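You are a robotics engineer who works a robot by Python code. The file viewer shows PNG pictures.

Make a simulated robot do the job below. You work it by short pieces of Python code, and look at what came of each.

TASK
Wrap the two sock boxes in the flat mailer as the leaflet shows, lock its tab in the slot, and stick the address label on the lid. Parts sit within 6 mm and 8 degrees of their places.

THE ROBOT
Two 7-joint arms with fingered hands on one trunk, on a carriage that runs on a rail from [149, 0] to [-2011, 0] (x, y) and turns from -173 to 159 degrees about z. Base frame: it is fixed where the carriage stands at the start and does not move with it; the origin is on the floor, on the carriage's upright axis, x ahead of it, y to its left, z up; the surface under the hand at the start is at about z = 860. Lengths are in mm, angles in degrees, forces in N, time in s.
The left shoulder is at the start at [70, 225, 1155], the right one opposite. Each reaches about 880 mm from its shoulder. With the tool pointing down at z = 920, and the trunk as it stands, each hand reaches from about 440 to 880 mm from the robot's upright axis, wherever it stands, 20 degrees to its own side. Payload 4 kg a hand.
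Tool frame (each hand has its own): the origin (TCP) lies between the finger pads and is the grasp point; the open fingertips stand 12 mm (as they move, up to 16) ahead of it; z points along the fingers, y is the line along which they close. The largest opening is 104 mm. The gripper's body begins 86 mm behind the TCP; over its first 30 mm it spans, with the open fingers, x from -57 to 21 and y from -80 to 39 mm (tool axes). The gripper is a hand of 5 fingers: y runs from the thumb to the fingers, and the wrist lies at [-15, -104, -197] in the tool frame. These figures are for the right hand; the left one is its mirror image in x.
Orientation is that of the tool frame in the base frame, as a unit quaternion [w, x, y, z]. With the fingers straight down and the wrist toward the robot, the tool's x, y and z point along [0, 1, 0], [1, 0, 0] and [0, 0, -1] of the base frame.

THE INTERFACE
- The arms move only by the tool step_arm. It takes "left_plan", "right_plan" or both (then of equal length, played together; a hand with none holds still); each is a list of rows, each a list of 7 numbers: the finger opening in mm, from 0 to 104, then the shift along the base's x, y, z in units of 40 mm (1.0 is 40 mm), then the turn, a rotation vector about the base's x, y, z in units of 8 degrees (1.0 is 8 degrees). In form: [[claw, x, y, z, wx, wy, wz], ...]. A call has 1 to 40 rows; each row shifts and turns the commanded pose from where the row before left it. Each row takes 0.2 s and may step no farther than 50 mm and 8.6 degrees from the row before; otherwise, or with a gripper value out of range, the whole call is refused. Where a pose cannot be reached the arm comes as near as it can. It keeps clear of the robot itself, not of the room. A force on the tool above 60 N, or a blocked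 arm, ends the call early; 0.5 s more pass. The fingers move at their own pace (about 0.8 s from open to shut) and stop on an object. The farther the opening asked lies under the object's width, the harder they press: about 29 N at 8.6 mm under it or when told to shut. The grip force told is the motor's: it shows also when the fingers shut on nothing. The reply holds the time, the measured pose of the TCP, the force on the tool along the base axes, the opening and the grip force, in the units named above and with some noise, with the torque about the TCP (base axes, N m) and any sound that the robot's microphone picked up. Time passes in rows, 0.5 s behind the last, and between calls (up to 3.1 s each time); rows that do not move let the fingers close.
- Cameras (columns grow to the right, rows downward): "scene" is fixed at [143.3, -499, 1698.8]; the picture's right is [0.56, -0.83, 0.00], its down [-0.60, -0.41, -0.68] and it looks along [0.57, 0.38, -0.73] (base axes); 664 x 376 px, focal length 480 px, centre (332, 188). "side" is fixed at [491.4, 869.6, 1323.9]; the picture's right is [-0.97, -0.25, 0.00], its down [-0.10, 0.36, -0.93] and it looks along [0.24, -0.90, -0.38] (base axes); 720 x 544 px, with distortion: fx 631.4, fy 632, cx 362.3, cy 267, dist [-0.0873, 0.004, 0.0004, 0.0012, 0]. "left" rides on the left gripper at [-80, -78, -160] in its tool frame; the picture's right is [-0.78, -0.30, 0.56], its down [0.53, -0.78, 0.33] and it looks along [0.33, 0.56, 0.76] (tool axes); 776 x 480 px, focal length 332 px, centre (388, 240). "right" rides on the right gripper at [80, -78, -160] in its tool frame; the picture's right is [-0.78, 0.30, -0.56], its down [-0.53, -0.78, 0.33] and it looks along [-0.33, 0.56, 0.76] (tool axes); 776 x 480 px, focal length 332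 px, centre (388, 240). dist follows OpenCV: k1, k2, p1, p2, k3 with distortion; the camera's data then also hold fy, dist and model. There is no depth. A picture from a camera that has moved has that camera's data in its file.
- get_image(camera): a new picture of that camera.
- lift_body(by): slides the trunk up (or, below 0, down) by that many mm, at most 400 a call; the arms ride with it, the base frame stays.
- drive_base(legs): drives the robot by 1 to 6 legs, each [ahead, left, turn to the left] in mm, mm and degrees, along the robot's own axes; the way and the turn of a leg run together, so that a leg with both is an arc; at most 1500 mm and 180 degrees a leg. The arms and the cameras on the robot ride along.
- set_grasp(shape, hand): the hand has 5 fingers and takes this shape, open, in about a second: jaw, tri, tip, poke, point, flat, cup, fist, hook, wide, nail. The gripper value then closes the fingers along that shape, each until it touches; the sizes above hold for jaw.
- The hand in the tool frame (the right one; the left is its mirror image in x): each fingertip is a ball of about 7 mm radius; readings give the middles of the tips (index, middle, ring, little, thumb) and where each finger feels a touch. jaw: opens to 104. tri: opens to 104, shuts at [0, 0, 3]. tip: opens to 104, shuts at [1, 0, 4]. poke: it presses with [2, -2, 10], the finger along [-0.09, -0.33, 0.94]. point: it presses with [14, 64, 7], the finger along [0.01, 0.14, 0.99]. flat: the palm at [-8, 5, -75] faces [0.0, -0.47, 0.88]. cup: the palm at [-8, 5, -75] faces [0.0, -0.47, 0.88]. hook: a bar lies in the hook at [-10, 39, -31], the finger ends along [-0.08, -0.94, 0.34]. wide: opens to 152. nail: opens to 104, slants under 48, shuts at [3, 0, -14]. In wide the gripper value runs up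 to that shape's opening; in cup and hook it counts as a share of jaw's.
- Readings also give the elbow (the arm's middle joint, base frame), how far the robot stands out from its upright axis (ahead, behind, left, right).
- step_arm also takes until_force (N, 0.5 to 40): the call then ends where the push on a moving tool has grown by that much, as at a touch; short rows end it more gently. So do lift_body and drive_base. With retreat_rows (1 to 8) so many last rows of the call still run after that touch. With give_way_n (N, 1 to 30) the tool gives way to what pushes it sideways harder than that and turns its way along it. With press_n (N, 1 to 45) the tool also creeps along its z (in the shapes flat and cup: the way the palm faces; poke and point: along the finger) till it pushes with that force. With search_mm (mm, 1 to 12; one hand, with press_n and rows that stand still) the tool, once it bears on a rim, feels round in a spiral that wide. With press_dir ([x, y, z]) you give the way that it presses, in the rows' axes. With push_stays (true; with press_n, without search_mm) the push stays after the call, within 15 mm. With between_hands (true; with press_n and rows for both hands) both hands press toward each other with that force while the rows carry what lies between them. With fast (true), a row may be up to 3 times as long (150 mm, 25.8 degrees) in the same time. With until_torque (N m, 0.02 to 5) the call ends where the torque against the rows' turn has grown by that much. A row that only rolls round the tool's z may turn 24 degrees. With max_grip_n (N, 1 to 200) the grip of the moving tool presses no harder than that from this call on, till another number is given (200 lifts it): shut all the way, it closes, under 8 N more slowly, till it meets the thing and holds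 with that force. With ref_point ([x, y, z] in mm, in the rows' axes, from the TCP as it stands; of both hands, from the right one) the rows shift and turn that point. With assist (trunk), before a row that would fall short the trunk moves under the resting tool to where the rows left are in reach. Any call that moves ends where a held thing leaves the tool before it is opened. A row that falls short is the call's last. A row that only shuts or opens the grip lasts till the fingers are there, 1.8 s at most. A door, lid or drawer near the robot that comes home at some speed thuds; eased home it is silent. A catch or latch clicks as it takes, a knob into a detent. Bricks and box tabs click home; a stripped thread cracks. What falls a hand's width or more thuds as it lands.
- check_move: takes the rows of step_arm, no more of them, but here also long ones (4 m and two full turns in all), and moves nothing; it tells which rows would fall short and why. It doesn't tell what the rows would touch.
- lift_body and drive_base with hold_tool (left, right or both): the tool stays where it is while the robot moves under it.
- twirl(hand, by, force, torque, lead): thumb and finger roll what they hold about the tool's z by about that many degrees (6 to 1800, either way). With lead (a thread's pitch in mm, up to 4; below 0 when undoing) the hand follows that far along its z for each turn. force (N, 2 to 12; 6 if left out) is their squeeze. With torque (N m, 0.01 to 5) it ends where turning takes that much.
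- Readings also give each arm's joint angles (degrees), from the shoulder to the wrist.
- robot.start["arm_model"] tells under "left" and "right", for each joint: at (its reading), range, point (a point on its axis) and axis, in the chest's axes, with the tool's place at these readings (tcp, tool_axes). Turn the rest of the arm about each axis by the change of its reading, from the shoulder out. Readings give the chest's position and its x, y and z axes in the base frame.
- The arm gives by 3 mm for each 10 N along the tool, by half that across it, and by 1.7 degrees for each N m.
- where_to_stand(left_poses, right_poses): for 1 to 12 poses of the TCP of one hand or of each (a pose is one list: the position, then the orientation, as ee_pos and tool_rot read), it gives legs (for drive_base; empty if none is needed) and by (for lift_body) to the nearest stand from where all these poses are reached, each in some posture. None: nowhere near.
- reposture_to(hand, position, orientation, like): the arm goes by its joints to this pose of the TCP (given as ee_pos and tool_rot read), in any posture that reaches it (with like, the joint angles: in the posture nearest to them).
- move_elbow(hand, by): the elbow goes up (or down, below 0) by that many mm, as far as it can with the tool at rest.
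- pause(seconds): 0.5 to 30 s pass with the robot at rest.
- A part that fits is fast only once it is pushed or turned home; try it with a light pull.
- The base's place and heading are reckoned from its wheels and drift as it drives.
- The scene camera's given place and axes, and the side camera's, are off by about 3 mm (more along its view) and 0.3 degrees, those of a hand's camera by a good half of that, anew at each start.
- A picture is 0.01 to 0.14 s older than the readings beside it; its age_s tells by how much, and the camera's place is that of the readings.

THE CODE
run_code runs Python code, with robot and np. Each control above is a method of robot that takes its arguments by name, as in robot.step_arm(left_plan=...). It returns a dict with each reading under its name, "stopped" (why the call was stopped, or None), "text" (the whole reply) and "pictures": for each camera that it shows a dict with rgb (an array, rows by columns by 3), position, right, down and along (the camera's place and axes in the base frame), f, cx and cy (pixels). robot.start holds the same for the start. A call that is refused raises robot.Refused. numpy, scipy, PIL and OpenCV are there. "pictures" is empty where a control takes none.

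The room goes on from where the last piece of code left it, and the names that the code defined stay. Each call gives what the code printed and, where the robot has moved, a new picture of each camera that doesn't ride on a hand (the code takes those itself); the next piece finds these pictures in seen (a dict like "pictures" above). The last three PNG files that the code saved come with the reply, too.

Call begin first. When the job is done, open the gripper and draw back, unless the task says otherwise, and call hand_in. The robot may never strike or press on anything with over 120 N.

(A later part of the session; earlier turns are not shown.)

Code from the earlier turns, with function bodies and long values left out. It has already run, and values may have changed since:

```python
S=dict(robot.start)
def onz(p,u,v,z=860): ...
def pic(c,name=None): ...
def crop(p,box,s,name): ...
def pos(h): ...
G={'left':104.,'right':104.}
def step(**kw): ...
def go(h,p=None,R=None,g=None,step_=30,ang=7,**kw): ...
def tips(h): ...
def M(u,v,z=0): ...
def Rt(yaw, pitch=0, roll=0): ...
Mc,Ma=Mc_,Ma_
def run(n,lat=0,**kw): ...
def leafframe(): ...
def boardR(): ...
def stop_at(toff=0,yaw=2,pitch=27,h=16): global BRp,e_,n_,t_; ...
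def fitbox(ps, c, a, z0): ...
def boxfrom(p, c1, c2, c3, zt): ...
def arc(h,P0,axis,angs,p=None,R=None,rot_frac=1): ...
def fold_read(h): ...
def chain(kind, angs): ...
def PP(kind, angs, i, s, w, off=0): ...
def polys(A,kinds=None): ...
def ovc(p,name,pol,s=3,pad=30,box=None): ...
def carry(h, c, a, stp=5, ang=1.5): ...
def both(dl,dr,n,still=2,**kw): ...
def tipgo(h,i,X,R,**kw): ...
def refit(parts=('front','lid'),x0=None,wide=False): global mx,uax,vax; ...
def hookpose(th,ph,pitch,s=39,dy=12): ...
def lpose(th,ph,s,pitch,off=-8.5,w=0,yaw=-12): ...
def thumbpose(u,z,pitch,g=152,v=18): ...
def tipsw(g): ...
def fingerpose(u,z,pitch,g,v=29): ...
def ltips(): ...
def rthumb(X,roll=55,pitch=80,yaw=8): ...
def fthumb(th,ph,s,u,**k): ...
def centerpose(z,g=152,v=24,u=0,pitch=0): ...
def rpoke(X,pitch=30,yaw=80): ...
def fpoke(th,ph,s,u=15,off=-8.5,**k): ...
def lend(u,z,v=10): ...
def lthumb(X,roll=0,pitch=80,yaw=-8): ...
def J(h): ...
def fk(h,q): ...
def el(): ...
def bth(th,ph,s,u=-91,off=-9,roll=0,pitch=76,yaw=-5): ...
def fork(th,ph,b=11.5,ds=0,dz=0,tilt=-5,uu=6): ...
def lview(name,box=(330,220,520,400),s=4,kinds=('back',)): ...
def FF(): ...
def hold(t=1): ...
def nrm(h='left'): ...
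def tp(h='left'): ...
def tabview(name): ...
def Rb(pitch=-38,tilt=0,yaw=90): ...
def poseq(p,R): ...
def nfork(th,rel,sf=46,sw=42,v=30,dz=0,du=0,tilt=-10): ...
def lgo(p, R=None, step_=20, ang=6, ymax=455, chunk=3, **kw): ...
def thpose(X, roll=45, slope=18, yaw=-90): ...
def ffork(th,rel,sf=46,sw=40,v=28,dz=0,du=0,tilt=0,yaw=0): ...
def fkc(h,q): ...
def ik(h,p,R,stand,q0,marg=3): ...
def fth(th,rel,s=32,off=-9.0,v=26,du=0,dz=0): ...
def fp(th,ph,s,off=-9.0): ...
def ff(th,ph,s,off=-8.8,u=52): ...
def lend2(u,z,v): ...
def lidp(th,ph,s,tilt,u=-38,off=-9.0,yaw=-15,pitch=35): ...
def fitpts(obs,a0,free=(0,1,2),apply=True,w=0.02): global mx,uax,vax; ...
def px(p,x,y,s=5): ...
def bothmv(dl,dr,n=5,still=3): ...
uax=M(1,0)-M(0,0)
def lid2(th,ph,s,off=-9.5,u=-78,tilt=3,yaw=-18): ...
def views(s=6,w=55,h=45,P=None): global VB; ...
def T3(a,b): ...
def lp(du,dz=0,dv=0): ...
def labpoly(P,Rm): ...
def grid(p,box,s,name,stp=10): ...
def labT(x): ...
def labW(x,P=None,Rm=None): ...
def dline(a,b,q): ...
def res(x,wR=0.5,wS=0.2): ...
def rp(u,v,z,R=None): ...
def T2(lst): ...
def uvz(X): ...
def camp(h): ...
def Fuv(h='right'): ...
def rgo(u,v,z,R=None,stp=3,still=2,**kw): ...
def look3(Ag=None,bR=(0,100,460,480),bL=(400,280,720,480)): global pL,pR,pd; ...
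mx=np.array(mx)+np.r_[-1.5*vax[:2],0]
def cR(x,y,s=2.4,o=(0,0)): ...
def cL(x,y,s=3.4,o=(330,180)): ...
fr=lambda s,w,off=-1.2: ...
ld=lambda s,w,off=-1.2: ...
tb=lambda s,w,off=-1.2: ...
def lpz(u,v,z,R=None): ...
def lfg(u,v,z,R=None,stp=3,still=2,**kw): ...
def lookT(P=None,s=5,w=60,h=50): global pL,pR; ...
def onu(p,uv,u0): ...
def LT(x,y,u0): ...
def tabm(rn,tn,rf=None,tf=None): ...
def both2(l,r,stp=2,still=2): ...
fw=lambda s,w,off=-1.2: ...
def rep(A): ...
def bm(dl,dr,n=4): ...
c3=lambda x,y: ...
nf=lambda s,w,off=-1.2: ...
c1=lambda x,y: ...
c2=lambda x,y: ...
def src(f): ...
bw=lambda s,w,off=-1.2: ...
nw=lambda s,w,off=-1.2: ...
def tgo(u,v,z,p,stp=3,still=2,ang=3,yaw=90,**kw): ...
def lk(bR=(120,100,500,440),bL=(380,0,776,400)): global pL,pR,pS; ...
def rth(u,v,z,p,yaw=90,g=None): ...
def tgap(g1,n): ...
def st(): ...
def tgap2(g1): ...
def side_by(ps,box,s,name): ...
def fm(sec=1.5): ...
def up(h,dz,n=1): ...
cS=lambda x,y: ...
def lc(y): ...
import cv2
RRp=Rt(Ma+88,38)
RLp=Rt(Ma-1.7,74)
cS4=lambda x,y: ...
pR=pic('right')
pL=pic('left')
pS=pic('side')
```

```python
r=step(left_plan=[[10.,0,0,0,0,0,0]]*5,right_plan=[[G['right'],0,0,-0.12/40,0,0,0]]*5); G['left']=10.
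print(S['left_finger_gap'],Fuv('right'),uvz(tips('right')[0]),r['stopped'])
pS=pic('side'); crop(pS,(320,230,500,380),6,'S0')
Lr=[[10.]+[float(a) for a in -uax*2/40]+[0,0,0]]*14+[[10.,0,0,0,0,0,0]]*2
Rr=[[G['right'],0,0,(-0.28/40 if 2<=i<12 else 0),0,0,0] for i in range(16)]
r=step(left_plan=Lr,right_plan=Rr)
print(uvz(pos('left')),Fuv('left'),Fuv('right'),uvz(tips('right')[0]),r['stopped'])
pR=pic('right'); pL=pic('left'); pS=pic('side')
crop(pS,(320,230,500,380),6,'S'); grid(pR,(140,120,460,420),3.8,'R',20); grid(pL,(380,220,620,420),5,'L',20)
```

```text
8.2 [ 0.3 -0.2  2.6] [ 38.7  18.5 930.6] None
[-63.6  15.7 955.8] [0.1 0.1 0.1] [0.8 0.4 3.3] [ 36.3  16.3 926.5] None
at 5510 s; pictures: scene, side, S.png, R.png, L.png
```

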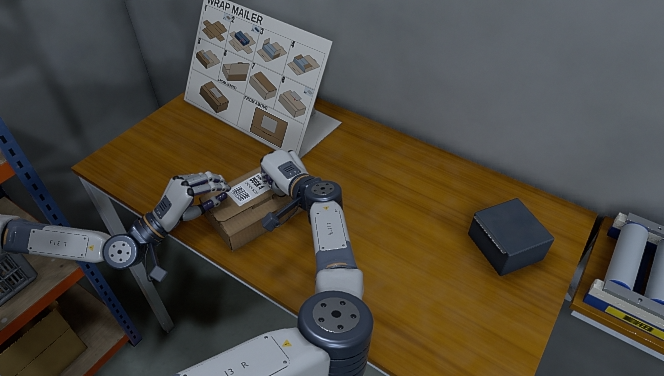

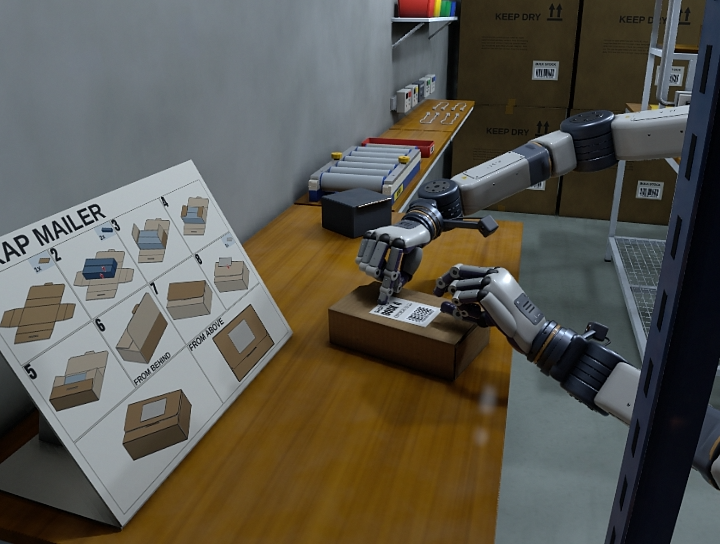

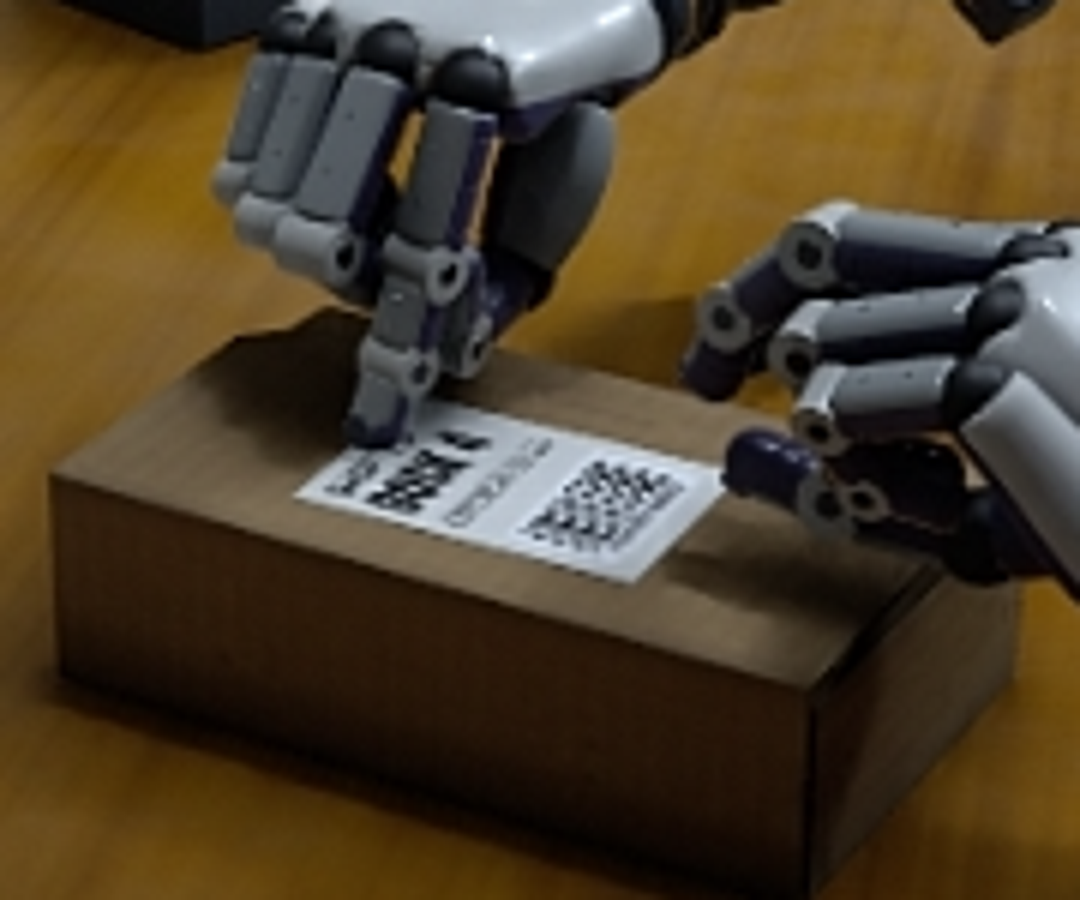

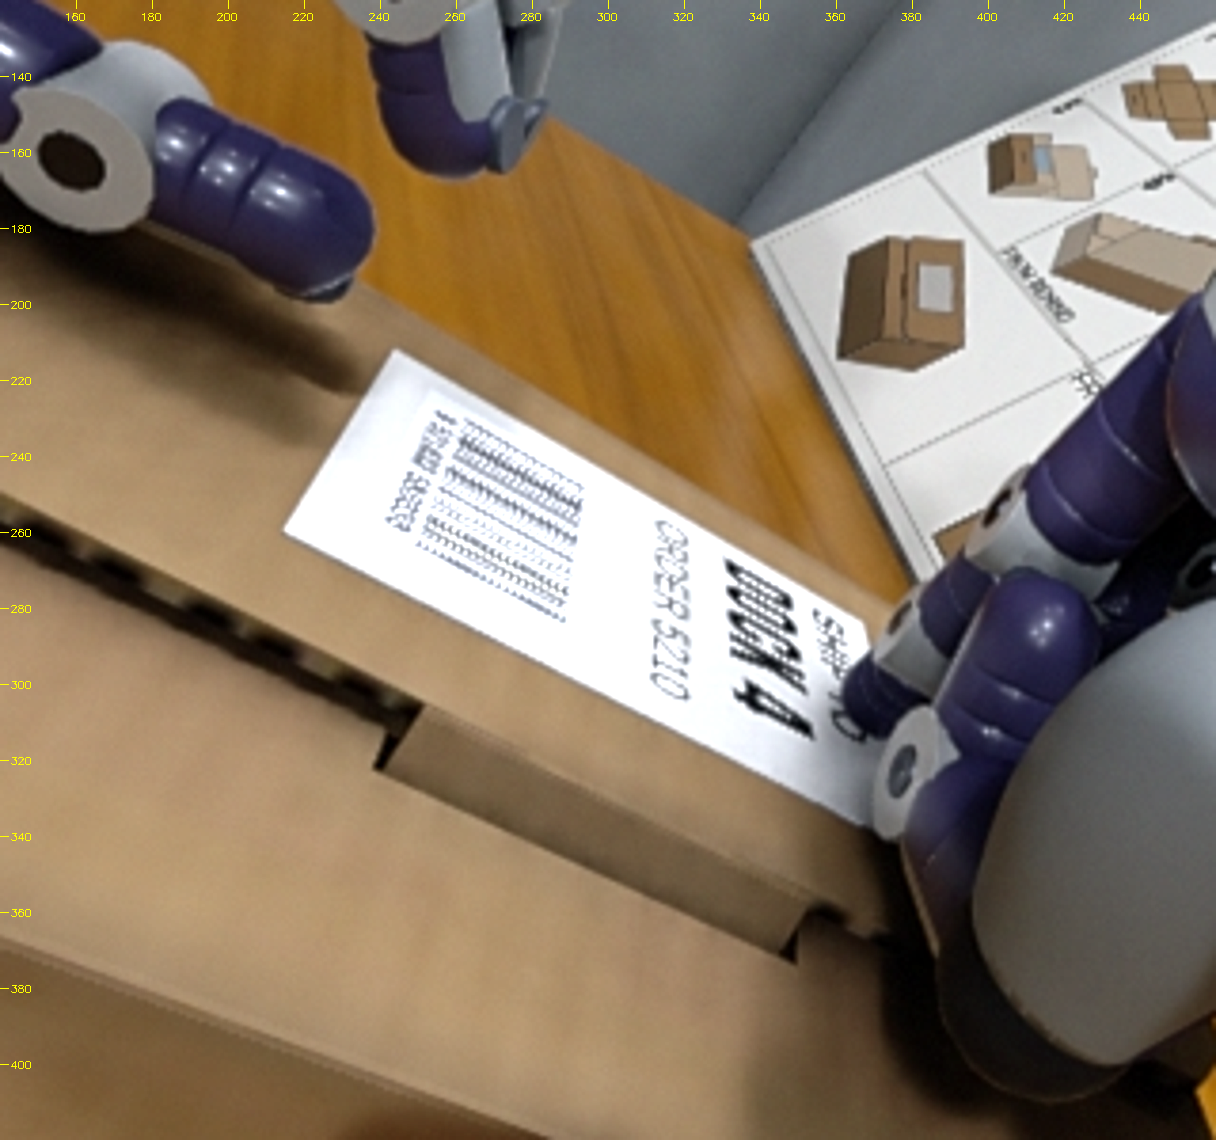

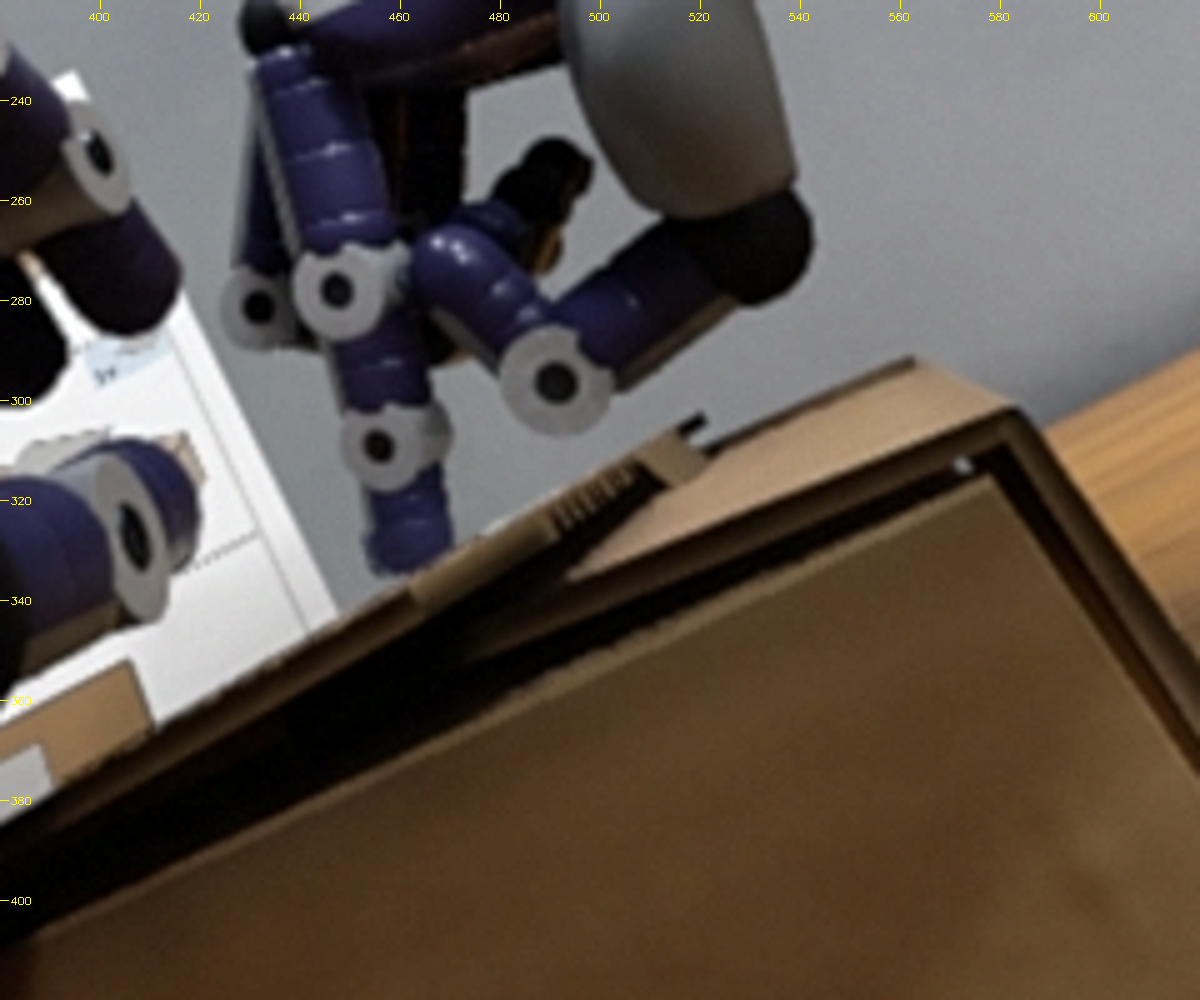

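```python
rgo(37,17,935,R=RRp,stp=2)
lgo(M(-85,16,985),Rt(Ma,66),step_=8,ang=3)
lgo(M(-80,40,1040),Rt(Ma,35),step_=14,ang=5)
rgo(40,10,960,R=RRp,stp=6)
rgo(85,-10,1010,R=Rt(Ma+88,15),stp=12)
pR=pic('right'); pL=pic('left'); pS=pic('side')
crop(pS,(320,260,500,390),6,'S'); grid(pR,(20,160,420,480),3.3,'R',20); grid(pL,(400,220,776,480),3.4,'L',20)
```

```text
[ 36.4  18.3 932.7] F [-0.   0.2  0.4] None
elbows [200.1, 445.6, 999.8] [382.3, -339.0, 1110.3] JL [49.7, 35.5, -80.8, 109.8, -56.0, -49.0, 106.4] JR [76.4, 33.5, -94.1, 65.2, -9.2, 28.1, 86.0]
  elbow 461.9 -> [199.3, 447.5, 1000.6]
  elbow 455.6 -> [220.9, 438.7, 1015.5]
elbows [234.9, 438.1, 1032.0] [378.6, -338.7, 1112.7] JL [57.3, 32.6, -58.8, 115.2, 17.5, -59.0, 50.2] JR [76.4, 33.5, -94.1, 65.2, -9.2, 28.1, 85.9]
[ 39.9   9.2 958.6] F [-0.2 -0.1  0.2] None
[  83.6   -7.4 1008. ] F [-0.1 -0.1  0. ] None
at 5522 s; pictures: scene, side, S.png, R.png, L.png
```

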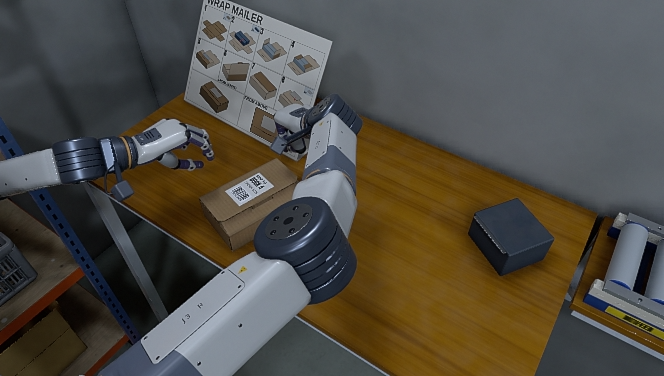

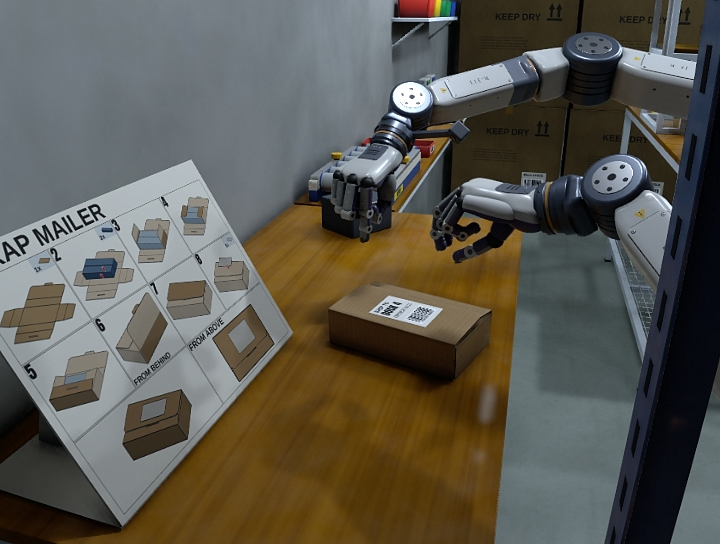

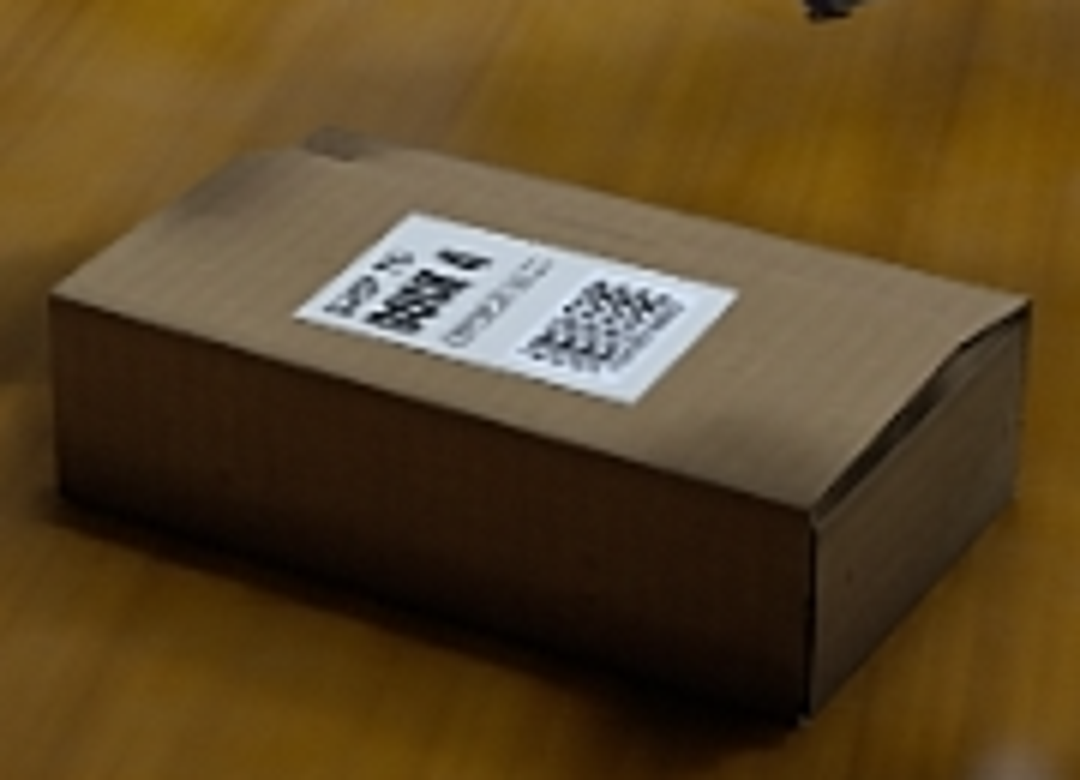

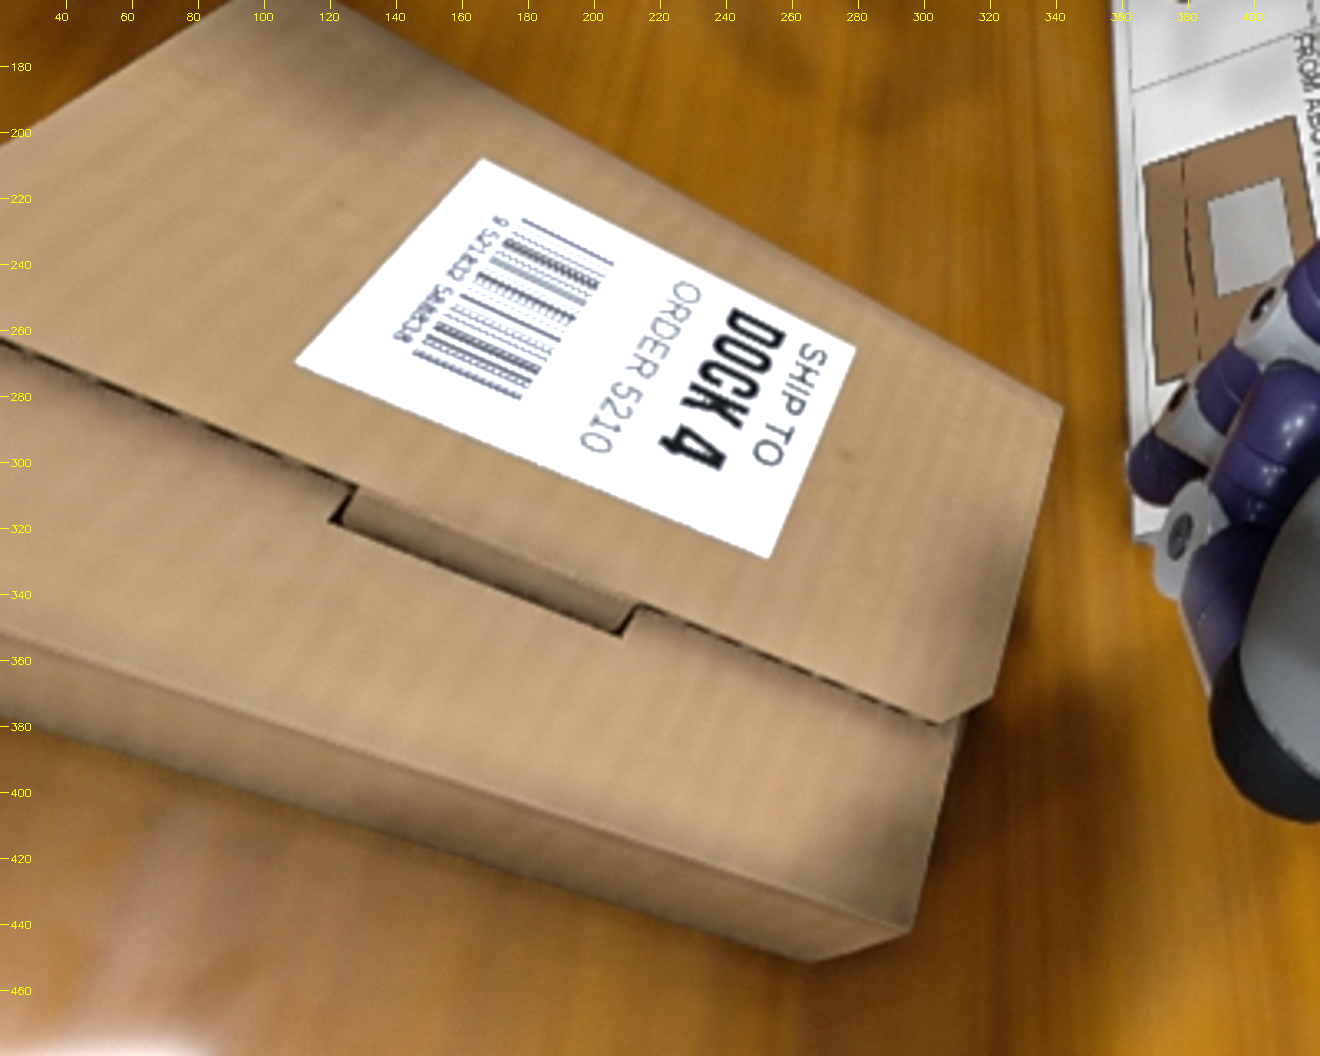

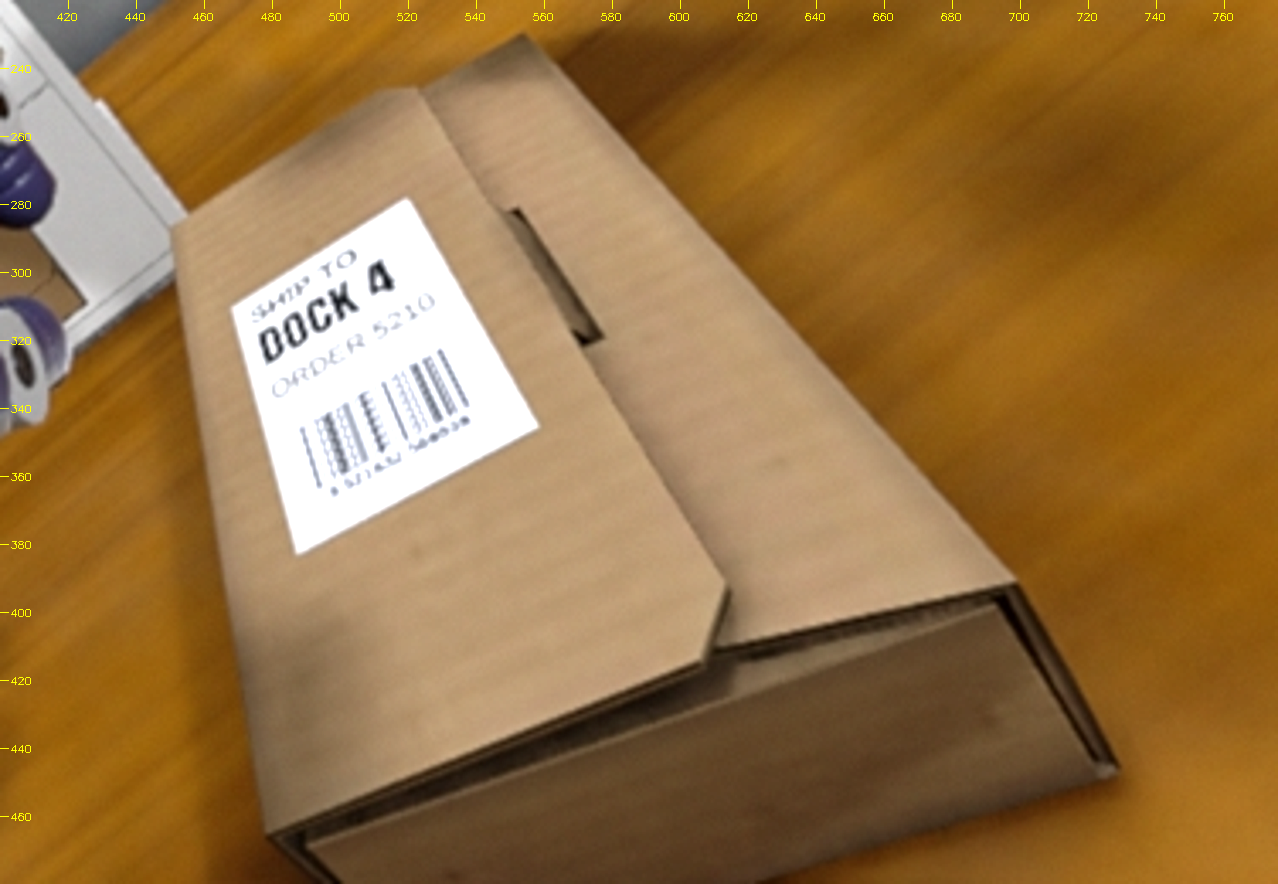

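```python
def labpos(lidpx,labpx):
    mm=np.float32([(101.5,-1),(101.5,85.5),(91,96),(-91,96),(-101.5,85.5),(-101.5,-1)])
    H,_=cv2.findHomography(np.float32(lidpx),mm)
    print('lid res',np.abs(cv2.perspectiveTransform(np.float32([lidpx]),H)[0]-mm).max())
    q=cv2.perspectiveTransform(np.float32([labpx]),H)[0]; print(q)
    c=q.mean(0); e=(q[0]+q[1]-q[2]-q[3])/2
    print('centre u %.1f, from hinge %.1f (target 0, 47.7); angle %.1f'%(c[0],c[1],np.degrees(np.arctan2(-e[1],e[0]))))
labpos([(450.5,287),(511.5,246),(522.5,246),(613.5,391),(607.5,413),(478,464.5)],[(467.8,310.3),(520.3,278),(559,345.3),(487.3,383.3)])
```

```text
lid res 1.0311508
[[ 44.1  15.3]
 [ 44.3  78.1]
 [-46.2  80.4]
 [-47.9  18.4]]
centre u -1.4, from hinge 48.1 (target 0, 47.7); angle 1.7
at 5522 s; pictures: none, as the robot has not moved
```

```python
import inspect
print(mx, Ma)
print(pos('right'), pos('left'))
p=pic('left','l.png'); q=pic('right','r.png'); s=pic('scene','s.png')
```

```text
[637.1  42.2 -17.6] -17.579922573588398
[ 717.5    8.2 1011.5] [ 573.8  104.7 1039.9]
at 5522 s; pictures: l.png.png, r.png.png, s.png.png
```

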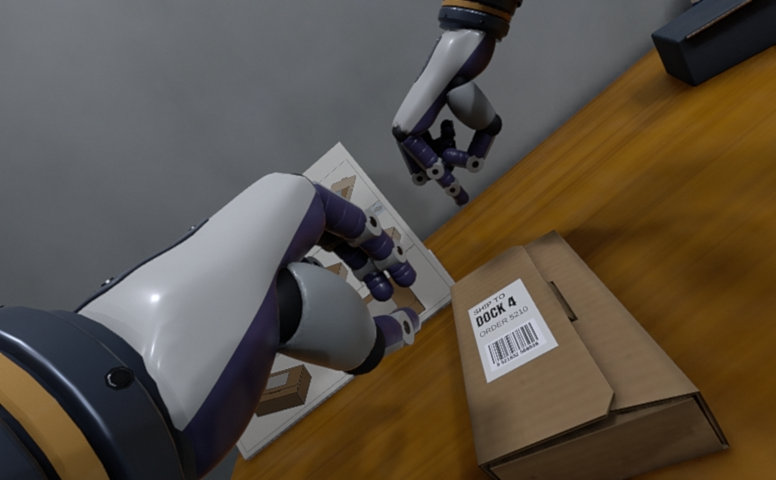

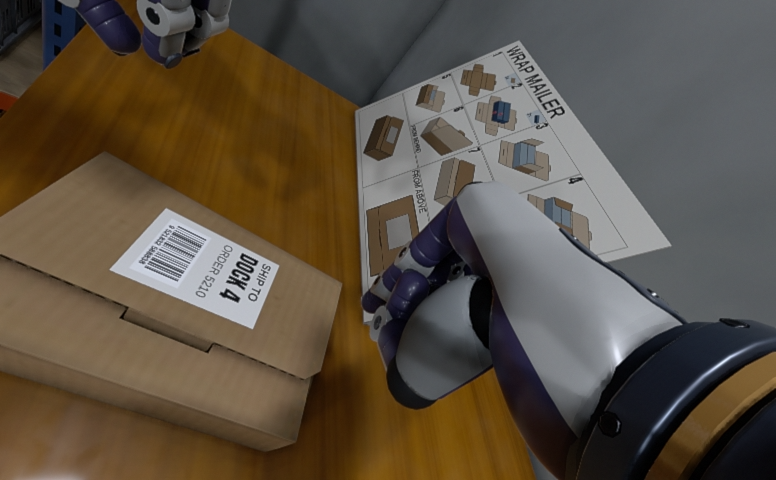

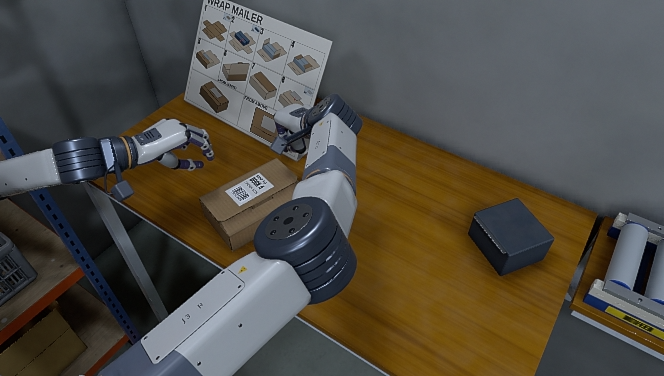

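```python
RRp=Rt(Ma+88,38)
rgo(30,5,975,R=RRp,stp=12)
rgo(0,17,945,R=RRp,stp=8)
rgo(0,17,932,R=RRp,stp=4)
rgo(0,17,927,R=RRp,stp=1.5)
rgo(0,17,924,R=RRp,stp=1.5)
p=pic('left','l'); q=pic('right','r')
```

```text
[ 27.7   5.  974.4] F [0.2 0.2 0.1] None
[ -0.7  17.5 944.2] F [-0.3 -0.1  0.5] None
[ -0.9  17.9 931.4] F [ 0.4  0.1 -0. ] None
[ -0.2  18.8 928.2] F [-0.5  0.4  2. ] None
[ -0.8  17.8 924.7] F [ 0.2 -1.1  5.9] None
at 5530 s; pictures: scene, side, l.png, r.png
```

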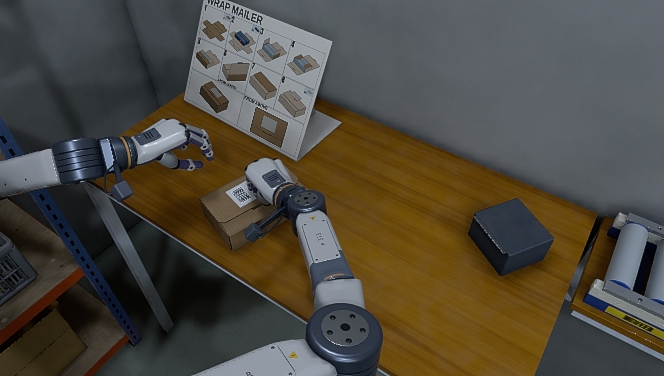

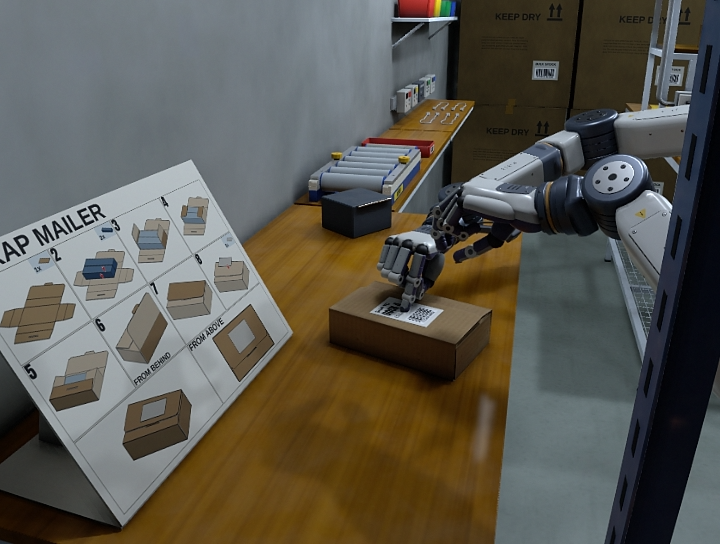

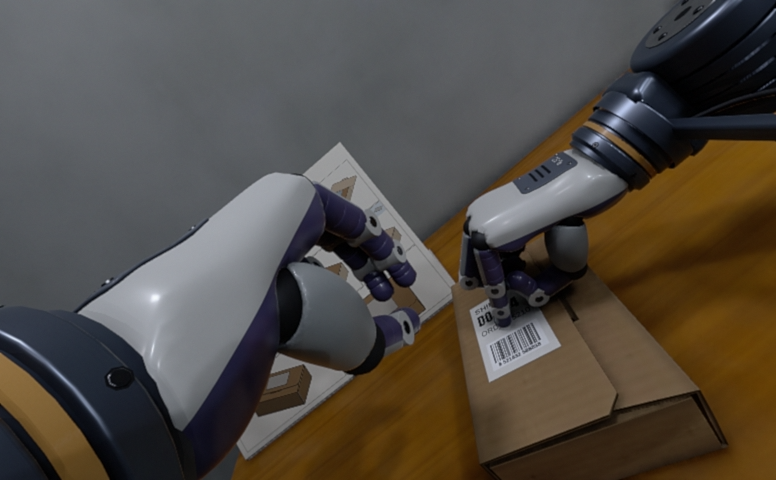

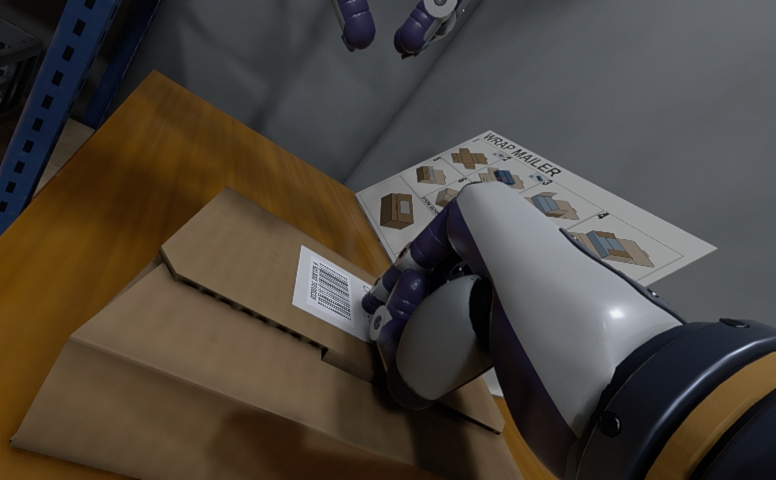

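```python
rgo(0,17,922,R=RRp,stp=1.0,still=4)
rgo(0,17,931,R=RRp,stp=1.0)
rgo(0,17,942,R=RRp,stp=3)
p=pic('left','l'); q=pic('right','r')
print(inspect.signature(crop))
```

```text
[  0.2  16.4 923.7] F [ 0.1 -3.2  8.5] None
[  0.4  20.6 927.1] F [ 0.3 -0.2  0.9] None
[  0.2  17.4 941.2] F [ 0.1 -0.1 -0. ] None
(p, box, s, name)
at 5535 s; pictures: scene, side, l.png, r.png
```

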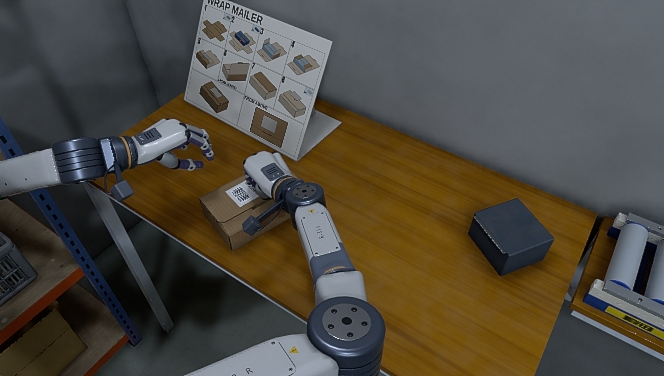

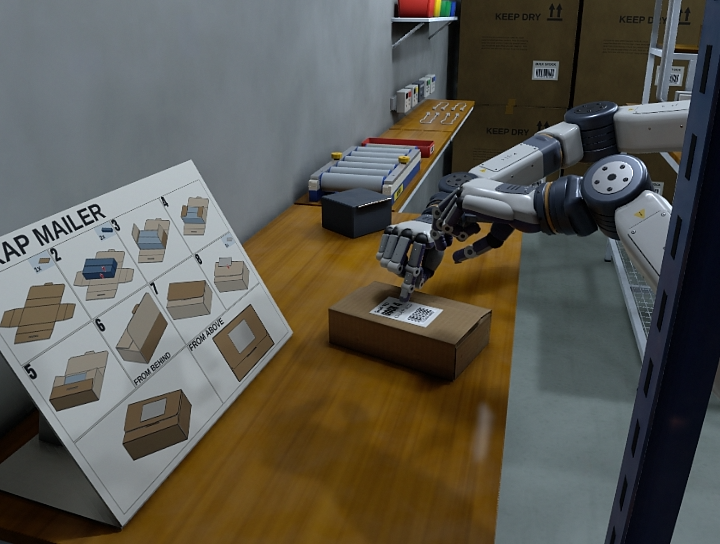

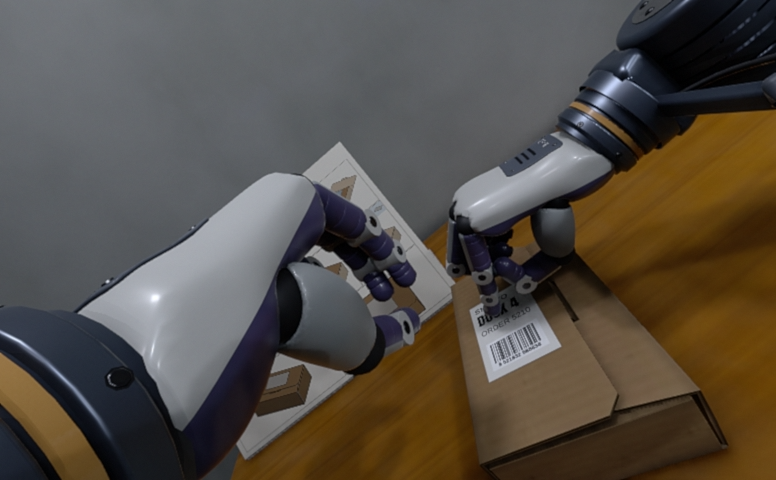

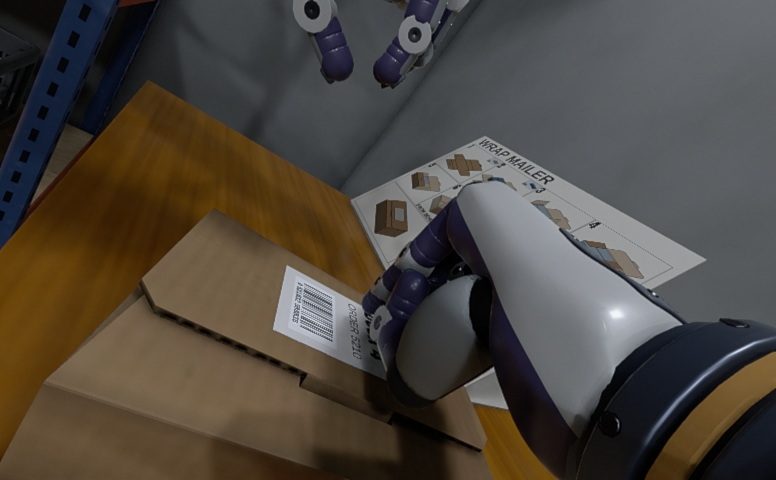

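```python
crop(p,(440,220,740,480),3,'lc'); crop(q,(200,250,520,480),3,'rc')
print(fm(1.0))
```

```text
(array([-0.1, -0. ,  0.4]), array([  0.4,  17.4, 940.8]))
at 5536 s; pictures: scene, side, lc.png, rc.png
```

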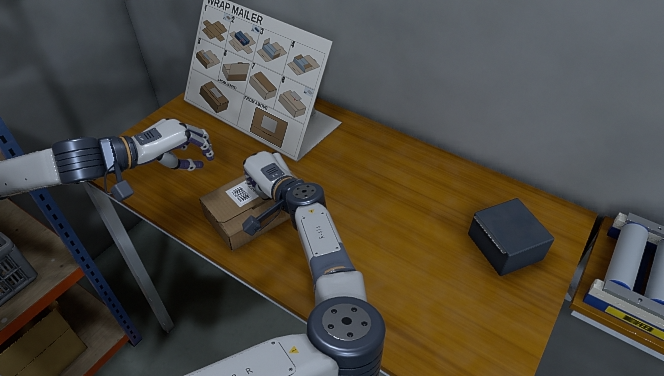

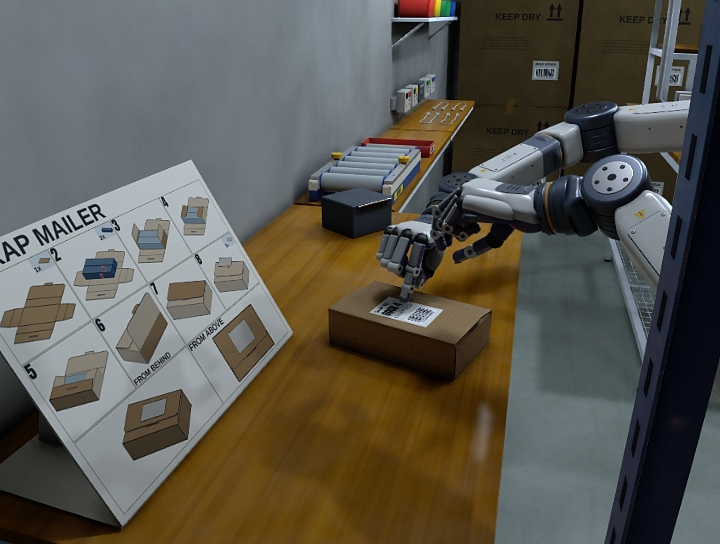

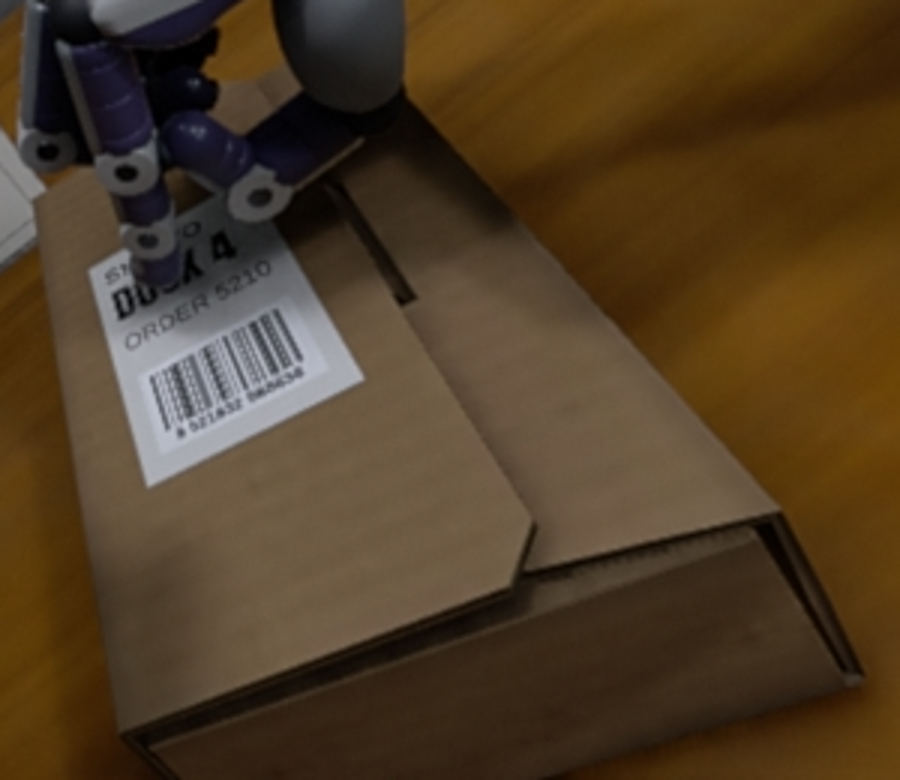

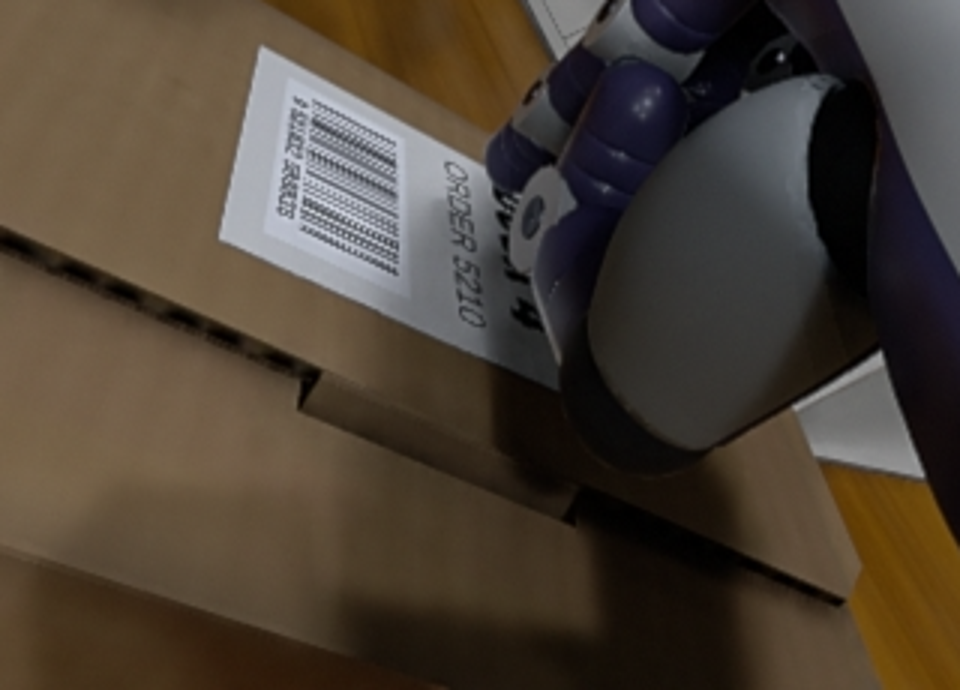

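```python
def prs(u,v,zl=923.8):
    rgo(u,v,940,R=RRp,stp=10,still=1)
    rgo(u,v,930,R=RRp,stp=4,still=0)
    rgo(u,v,zl,R=RRp,stp=1.5,still=2)
    rgo(u,v,932,R=RRp,stp=1.5,still=0)
    rgo(u,v,940,R=RRp,stp=4,still=0)
prs(-34,37); prs(-1,38); prs(32,37)
p=pic('left','l'); q=pic('right','r')
```

```text
[-33.9  35.7 938.9] F [-0.1 -0.   0.4] None
[-33.4  38.6 928.5] F [-0.1 -0.   0.4] None
[-34.7  35.9 923.1] F [-0.2  0.3  3.1] None
[-33.6  39.  930.7] F [-0.2  0.3  3.1] None
[-34.9  37.3 940.3] F [-0.2  0.3  3.1] None
[ -1.2  41.7 939.5] F [-0.2  0.3  3.1] None
[  0.9  36.2 930.3] F [-0.2  0.3  3.1] None
[ -1.2  43.1 924. ] F [-0.  -1.   1.8] None
[ -1.1  36.3 931.8] F [-0.  -1.   1.8] None
[ -1.1  37.2 939.9] F [-0.  -1.   1.8] None
[ 30.3  34.9 940.2] F [-0.  -1.   1.8] None
[ 33.   36.2 929.8] F [-0.  -1.   1.8] None
[ 31.1  37.8 924.8] F [ 0.  -0.7  3.5] None
[ 33.4  38.1 931. ] F [ 0.  -0.7  3.5] None
[ 31.1  39.3 938.4] F [ 0.  -0.7  3.5] None
at 5556 s; pictures: scene, side, l.png, r.png
```

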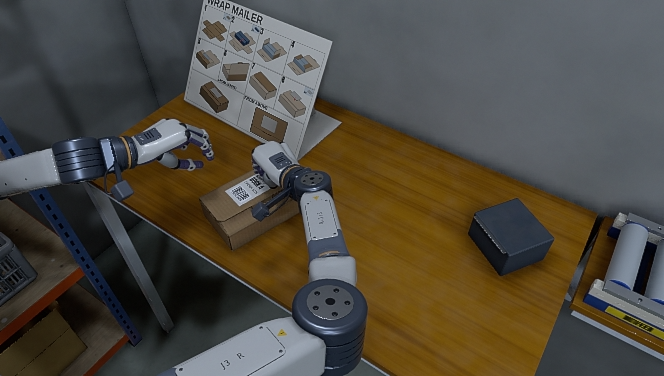

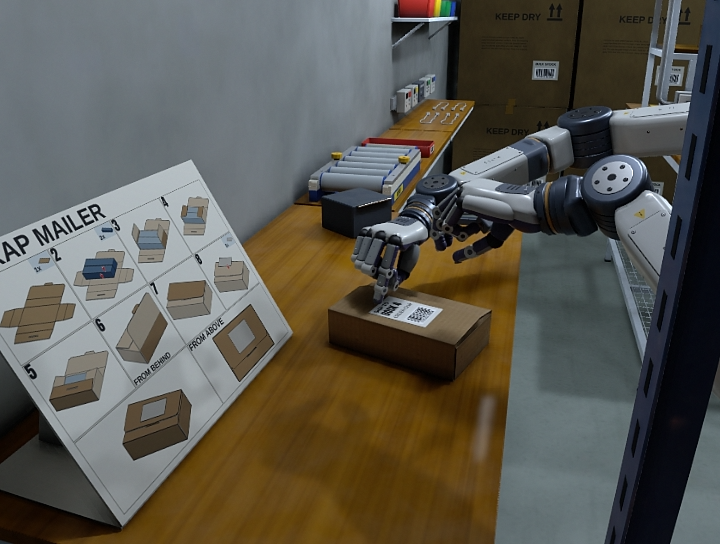

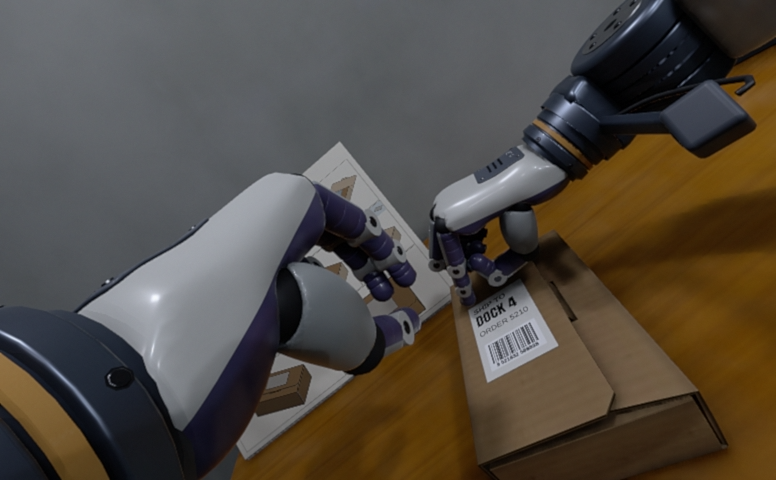

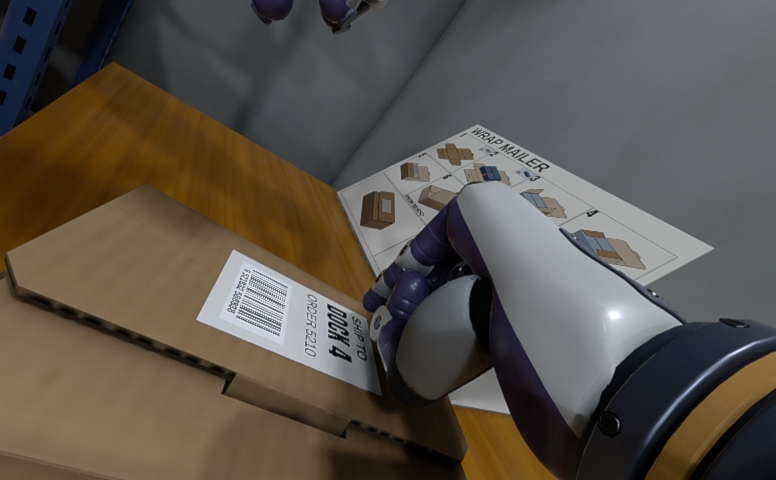

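```python
def prs(u,v,zl=923.8):
    import io,contextlib
    with contextlib.redirect_stdout(io.StringIO()) as b:
        rgo(u,v,940,R=RRp,stp=10,still=1)
        rgo(u,v,930,R=RRp,stp=4,still=0)
    rgo(u,v,zl,R=RRp,stp=1.5,still=3)
    with contextlib.redirect_stdout(b):
        rgo(u,v,932,R=RRp,stp=1.5,still=0)
        rgo(u,v,940,R=RRp,stp=4,still=0)
    for l in b.getvalue().splitlines():
        if 'heard' in l or not l.endswith('None'): print('  !',l)
prs(32,36,921); prs(-1,36,920.5); prs(-34,36,921); prs(-34,17,922.5)
p=pic('left','l'); q=pic('right','r')
```

```text
[ 31.7  37.3 925.4] F [ 1.1 -0.7  6.2] None
[ -0.1  37.6 924.7] F [-0.1 -0.4  6.9] None
[-33.8  38.3 926.3] F [-0.5 -0.8  6.8] None
[-34.6  17.3 926.1] F [ 1.4 -0.4  5.3] None
at 5583 s; pictures: scene, side, l.png, r.png
```

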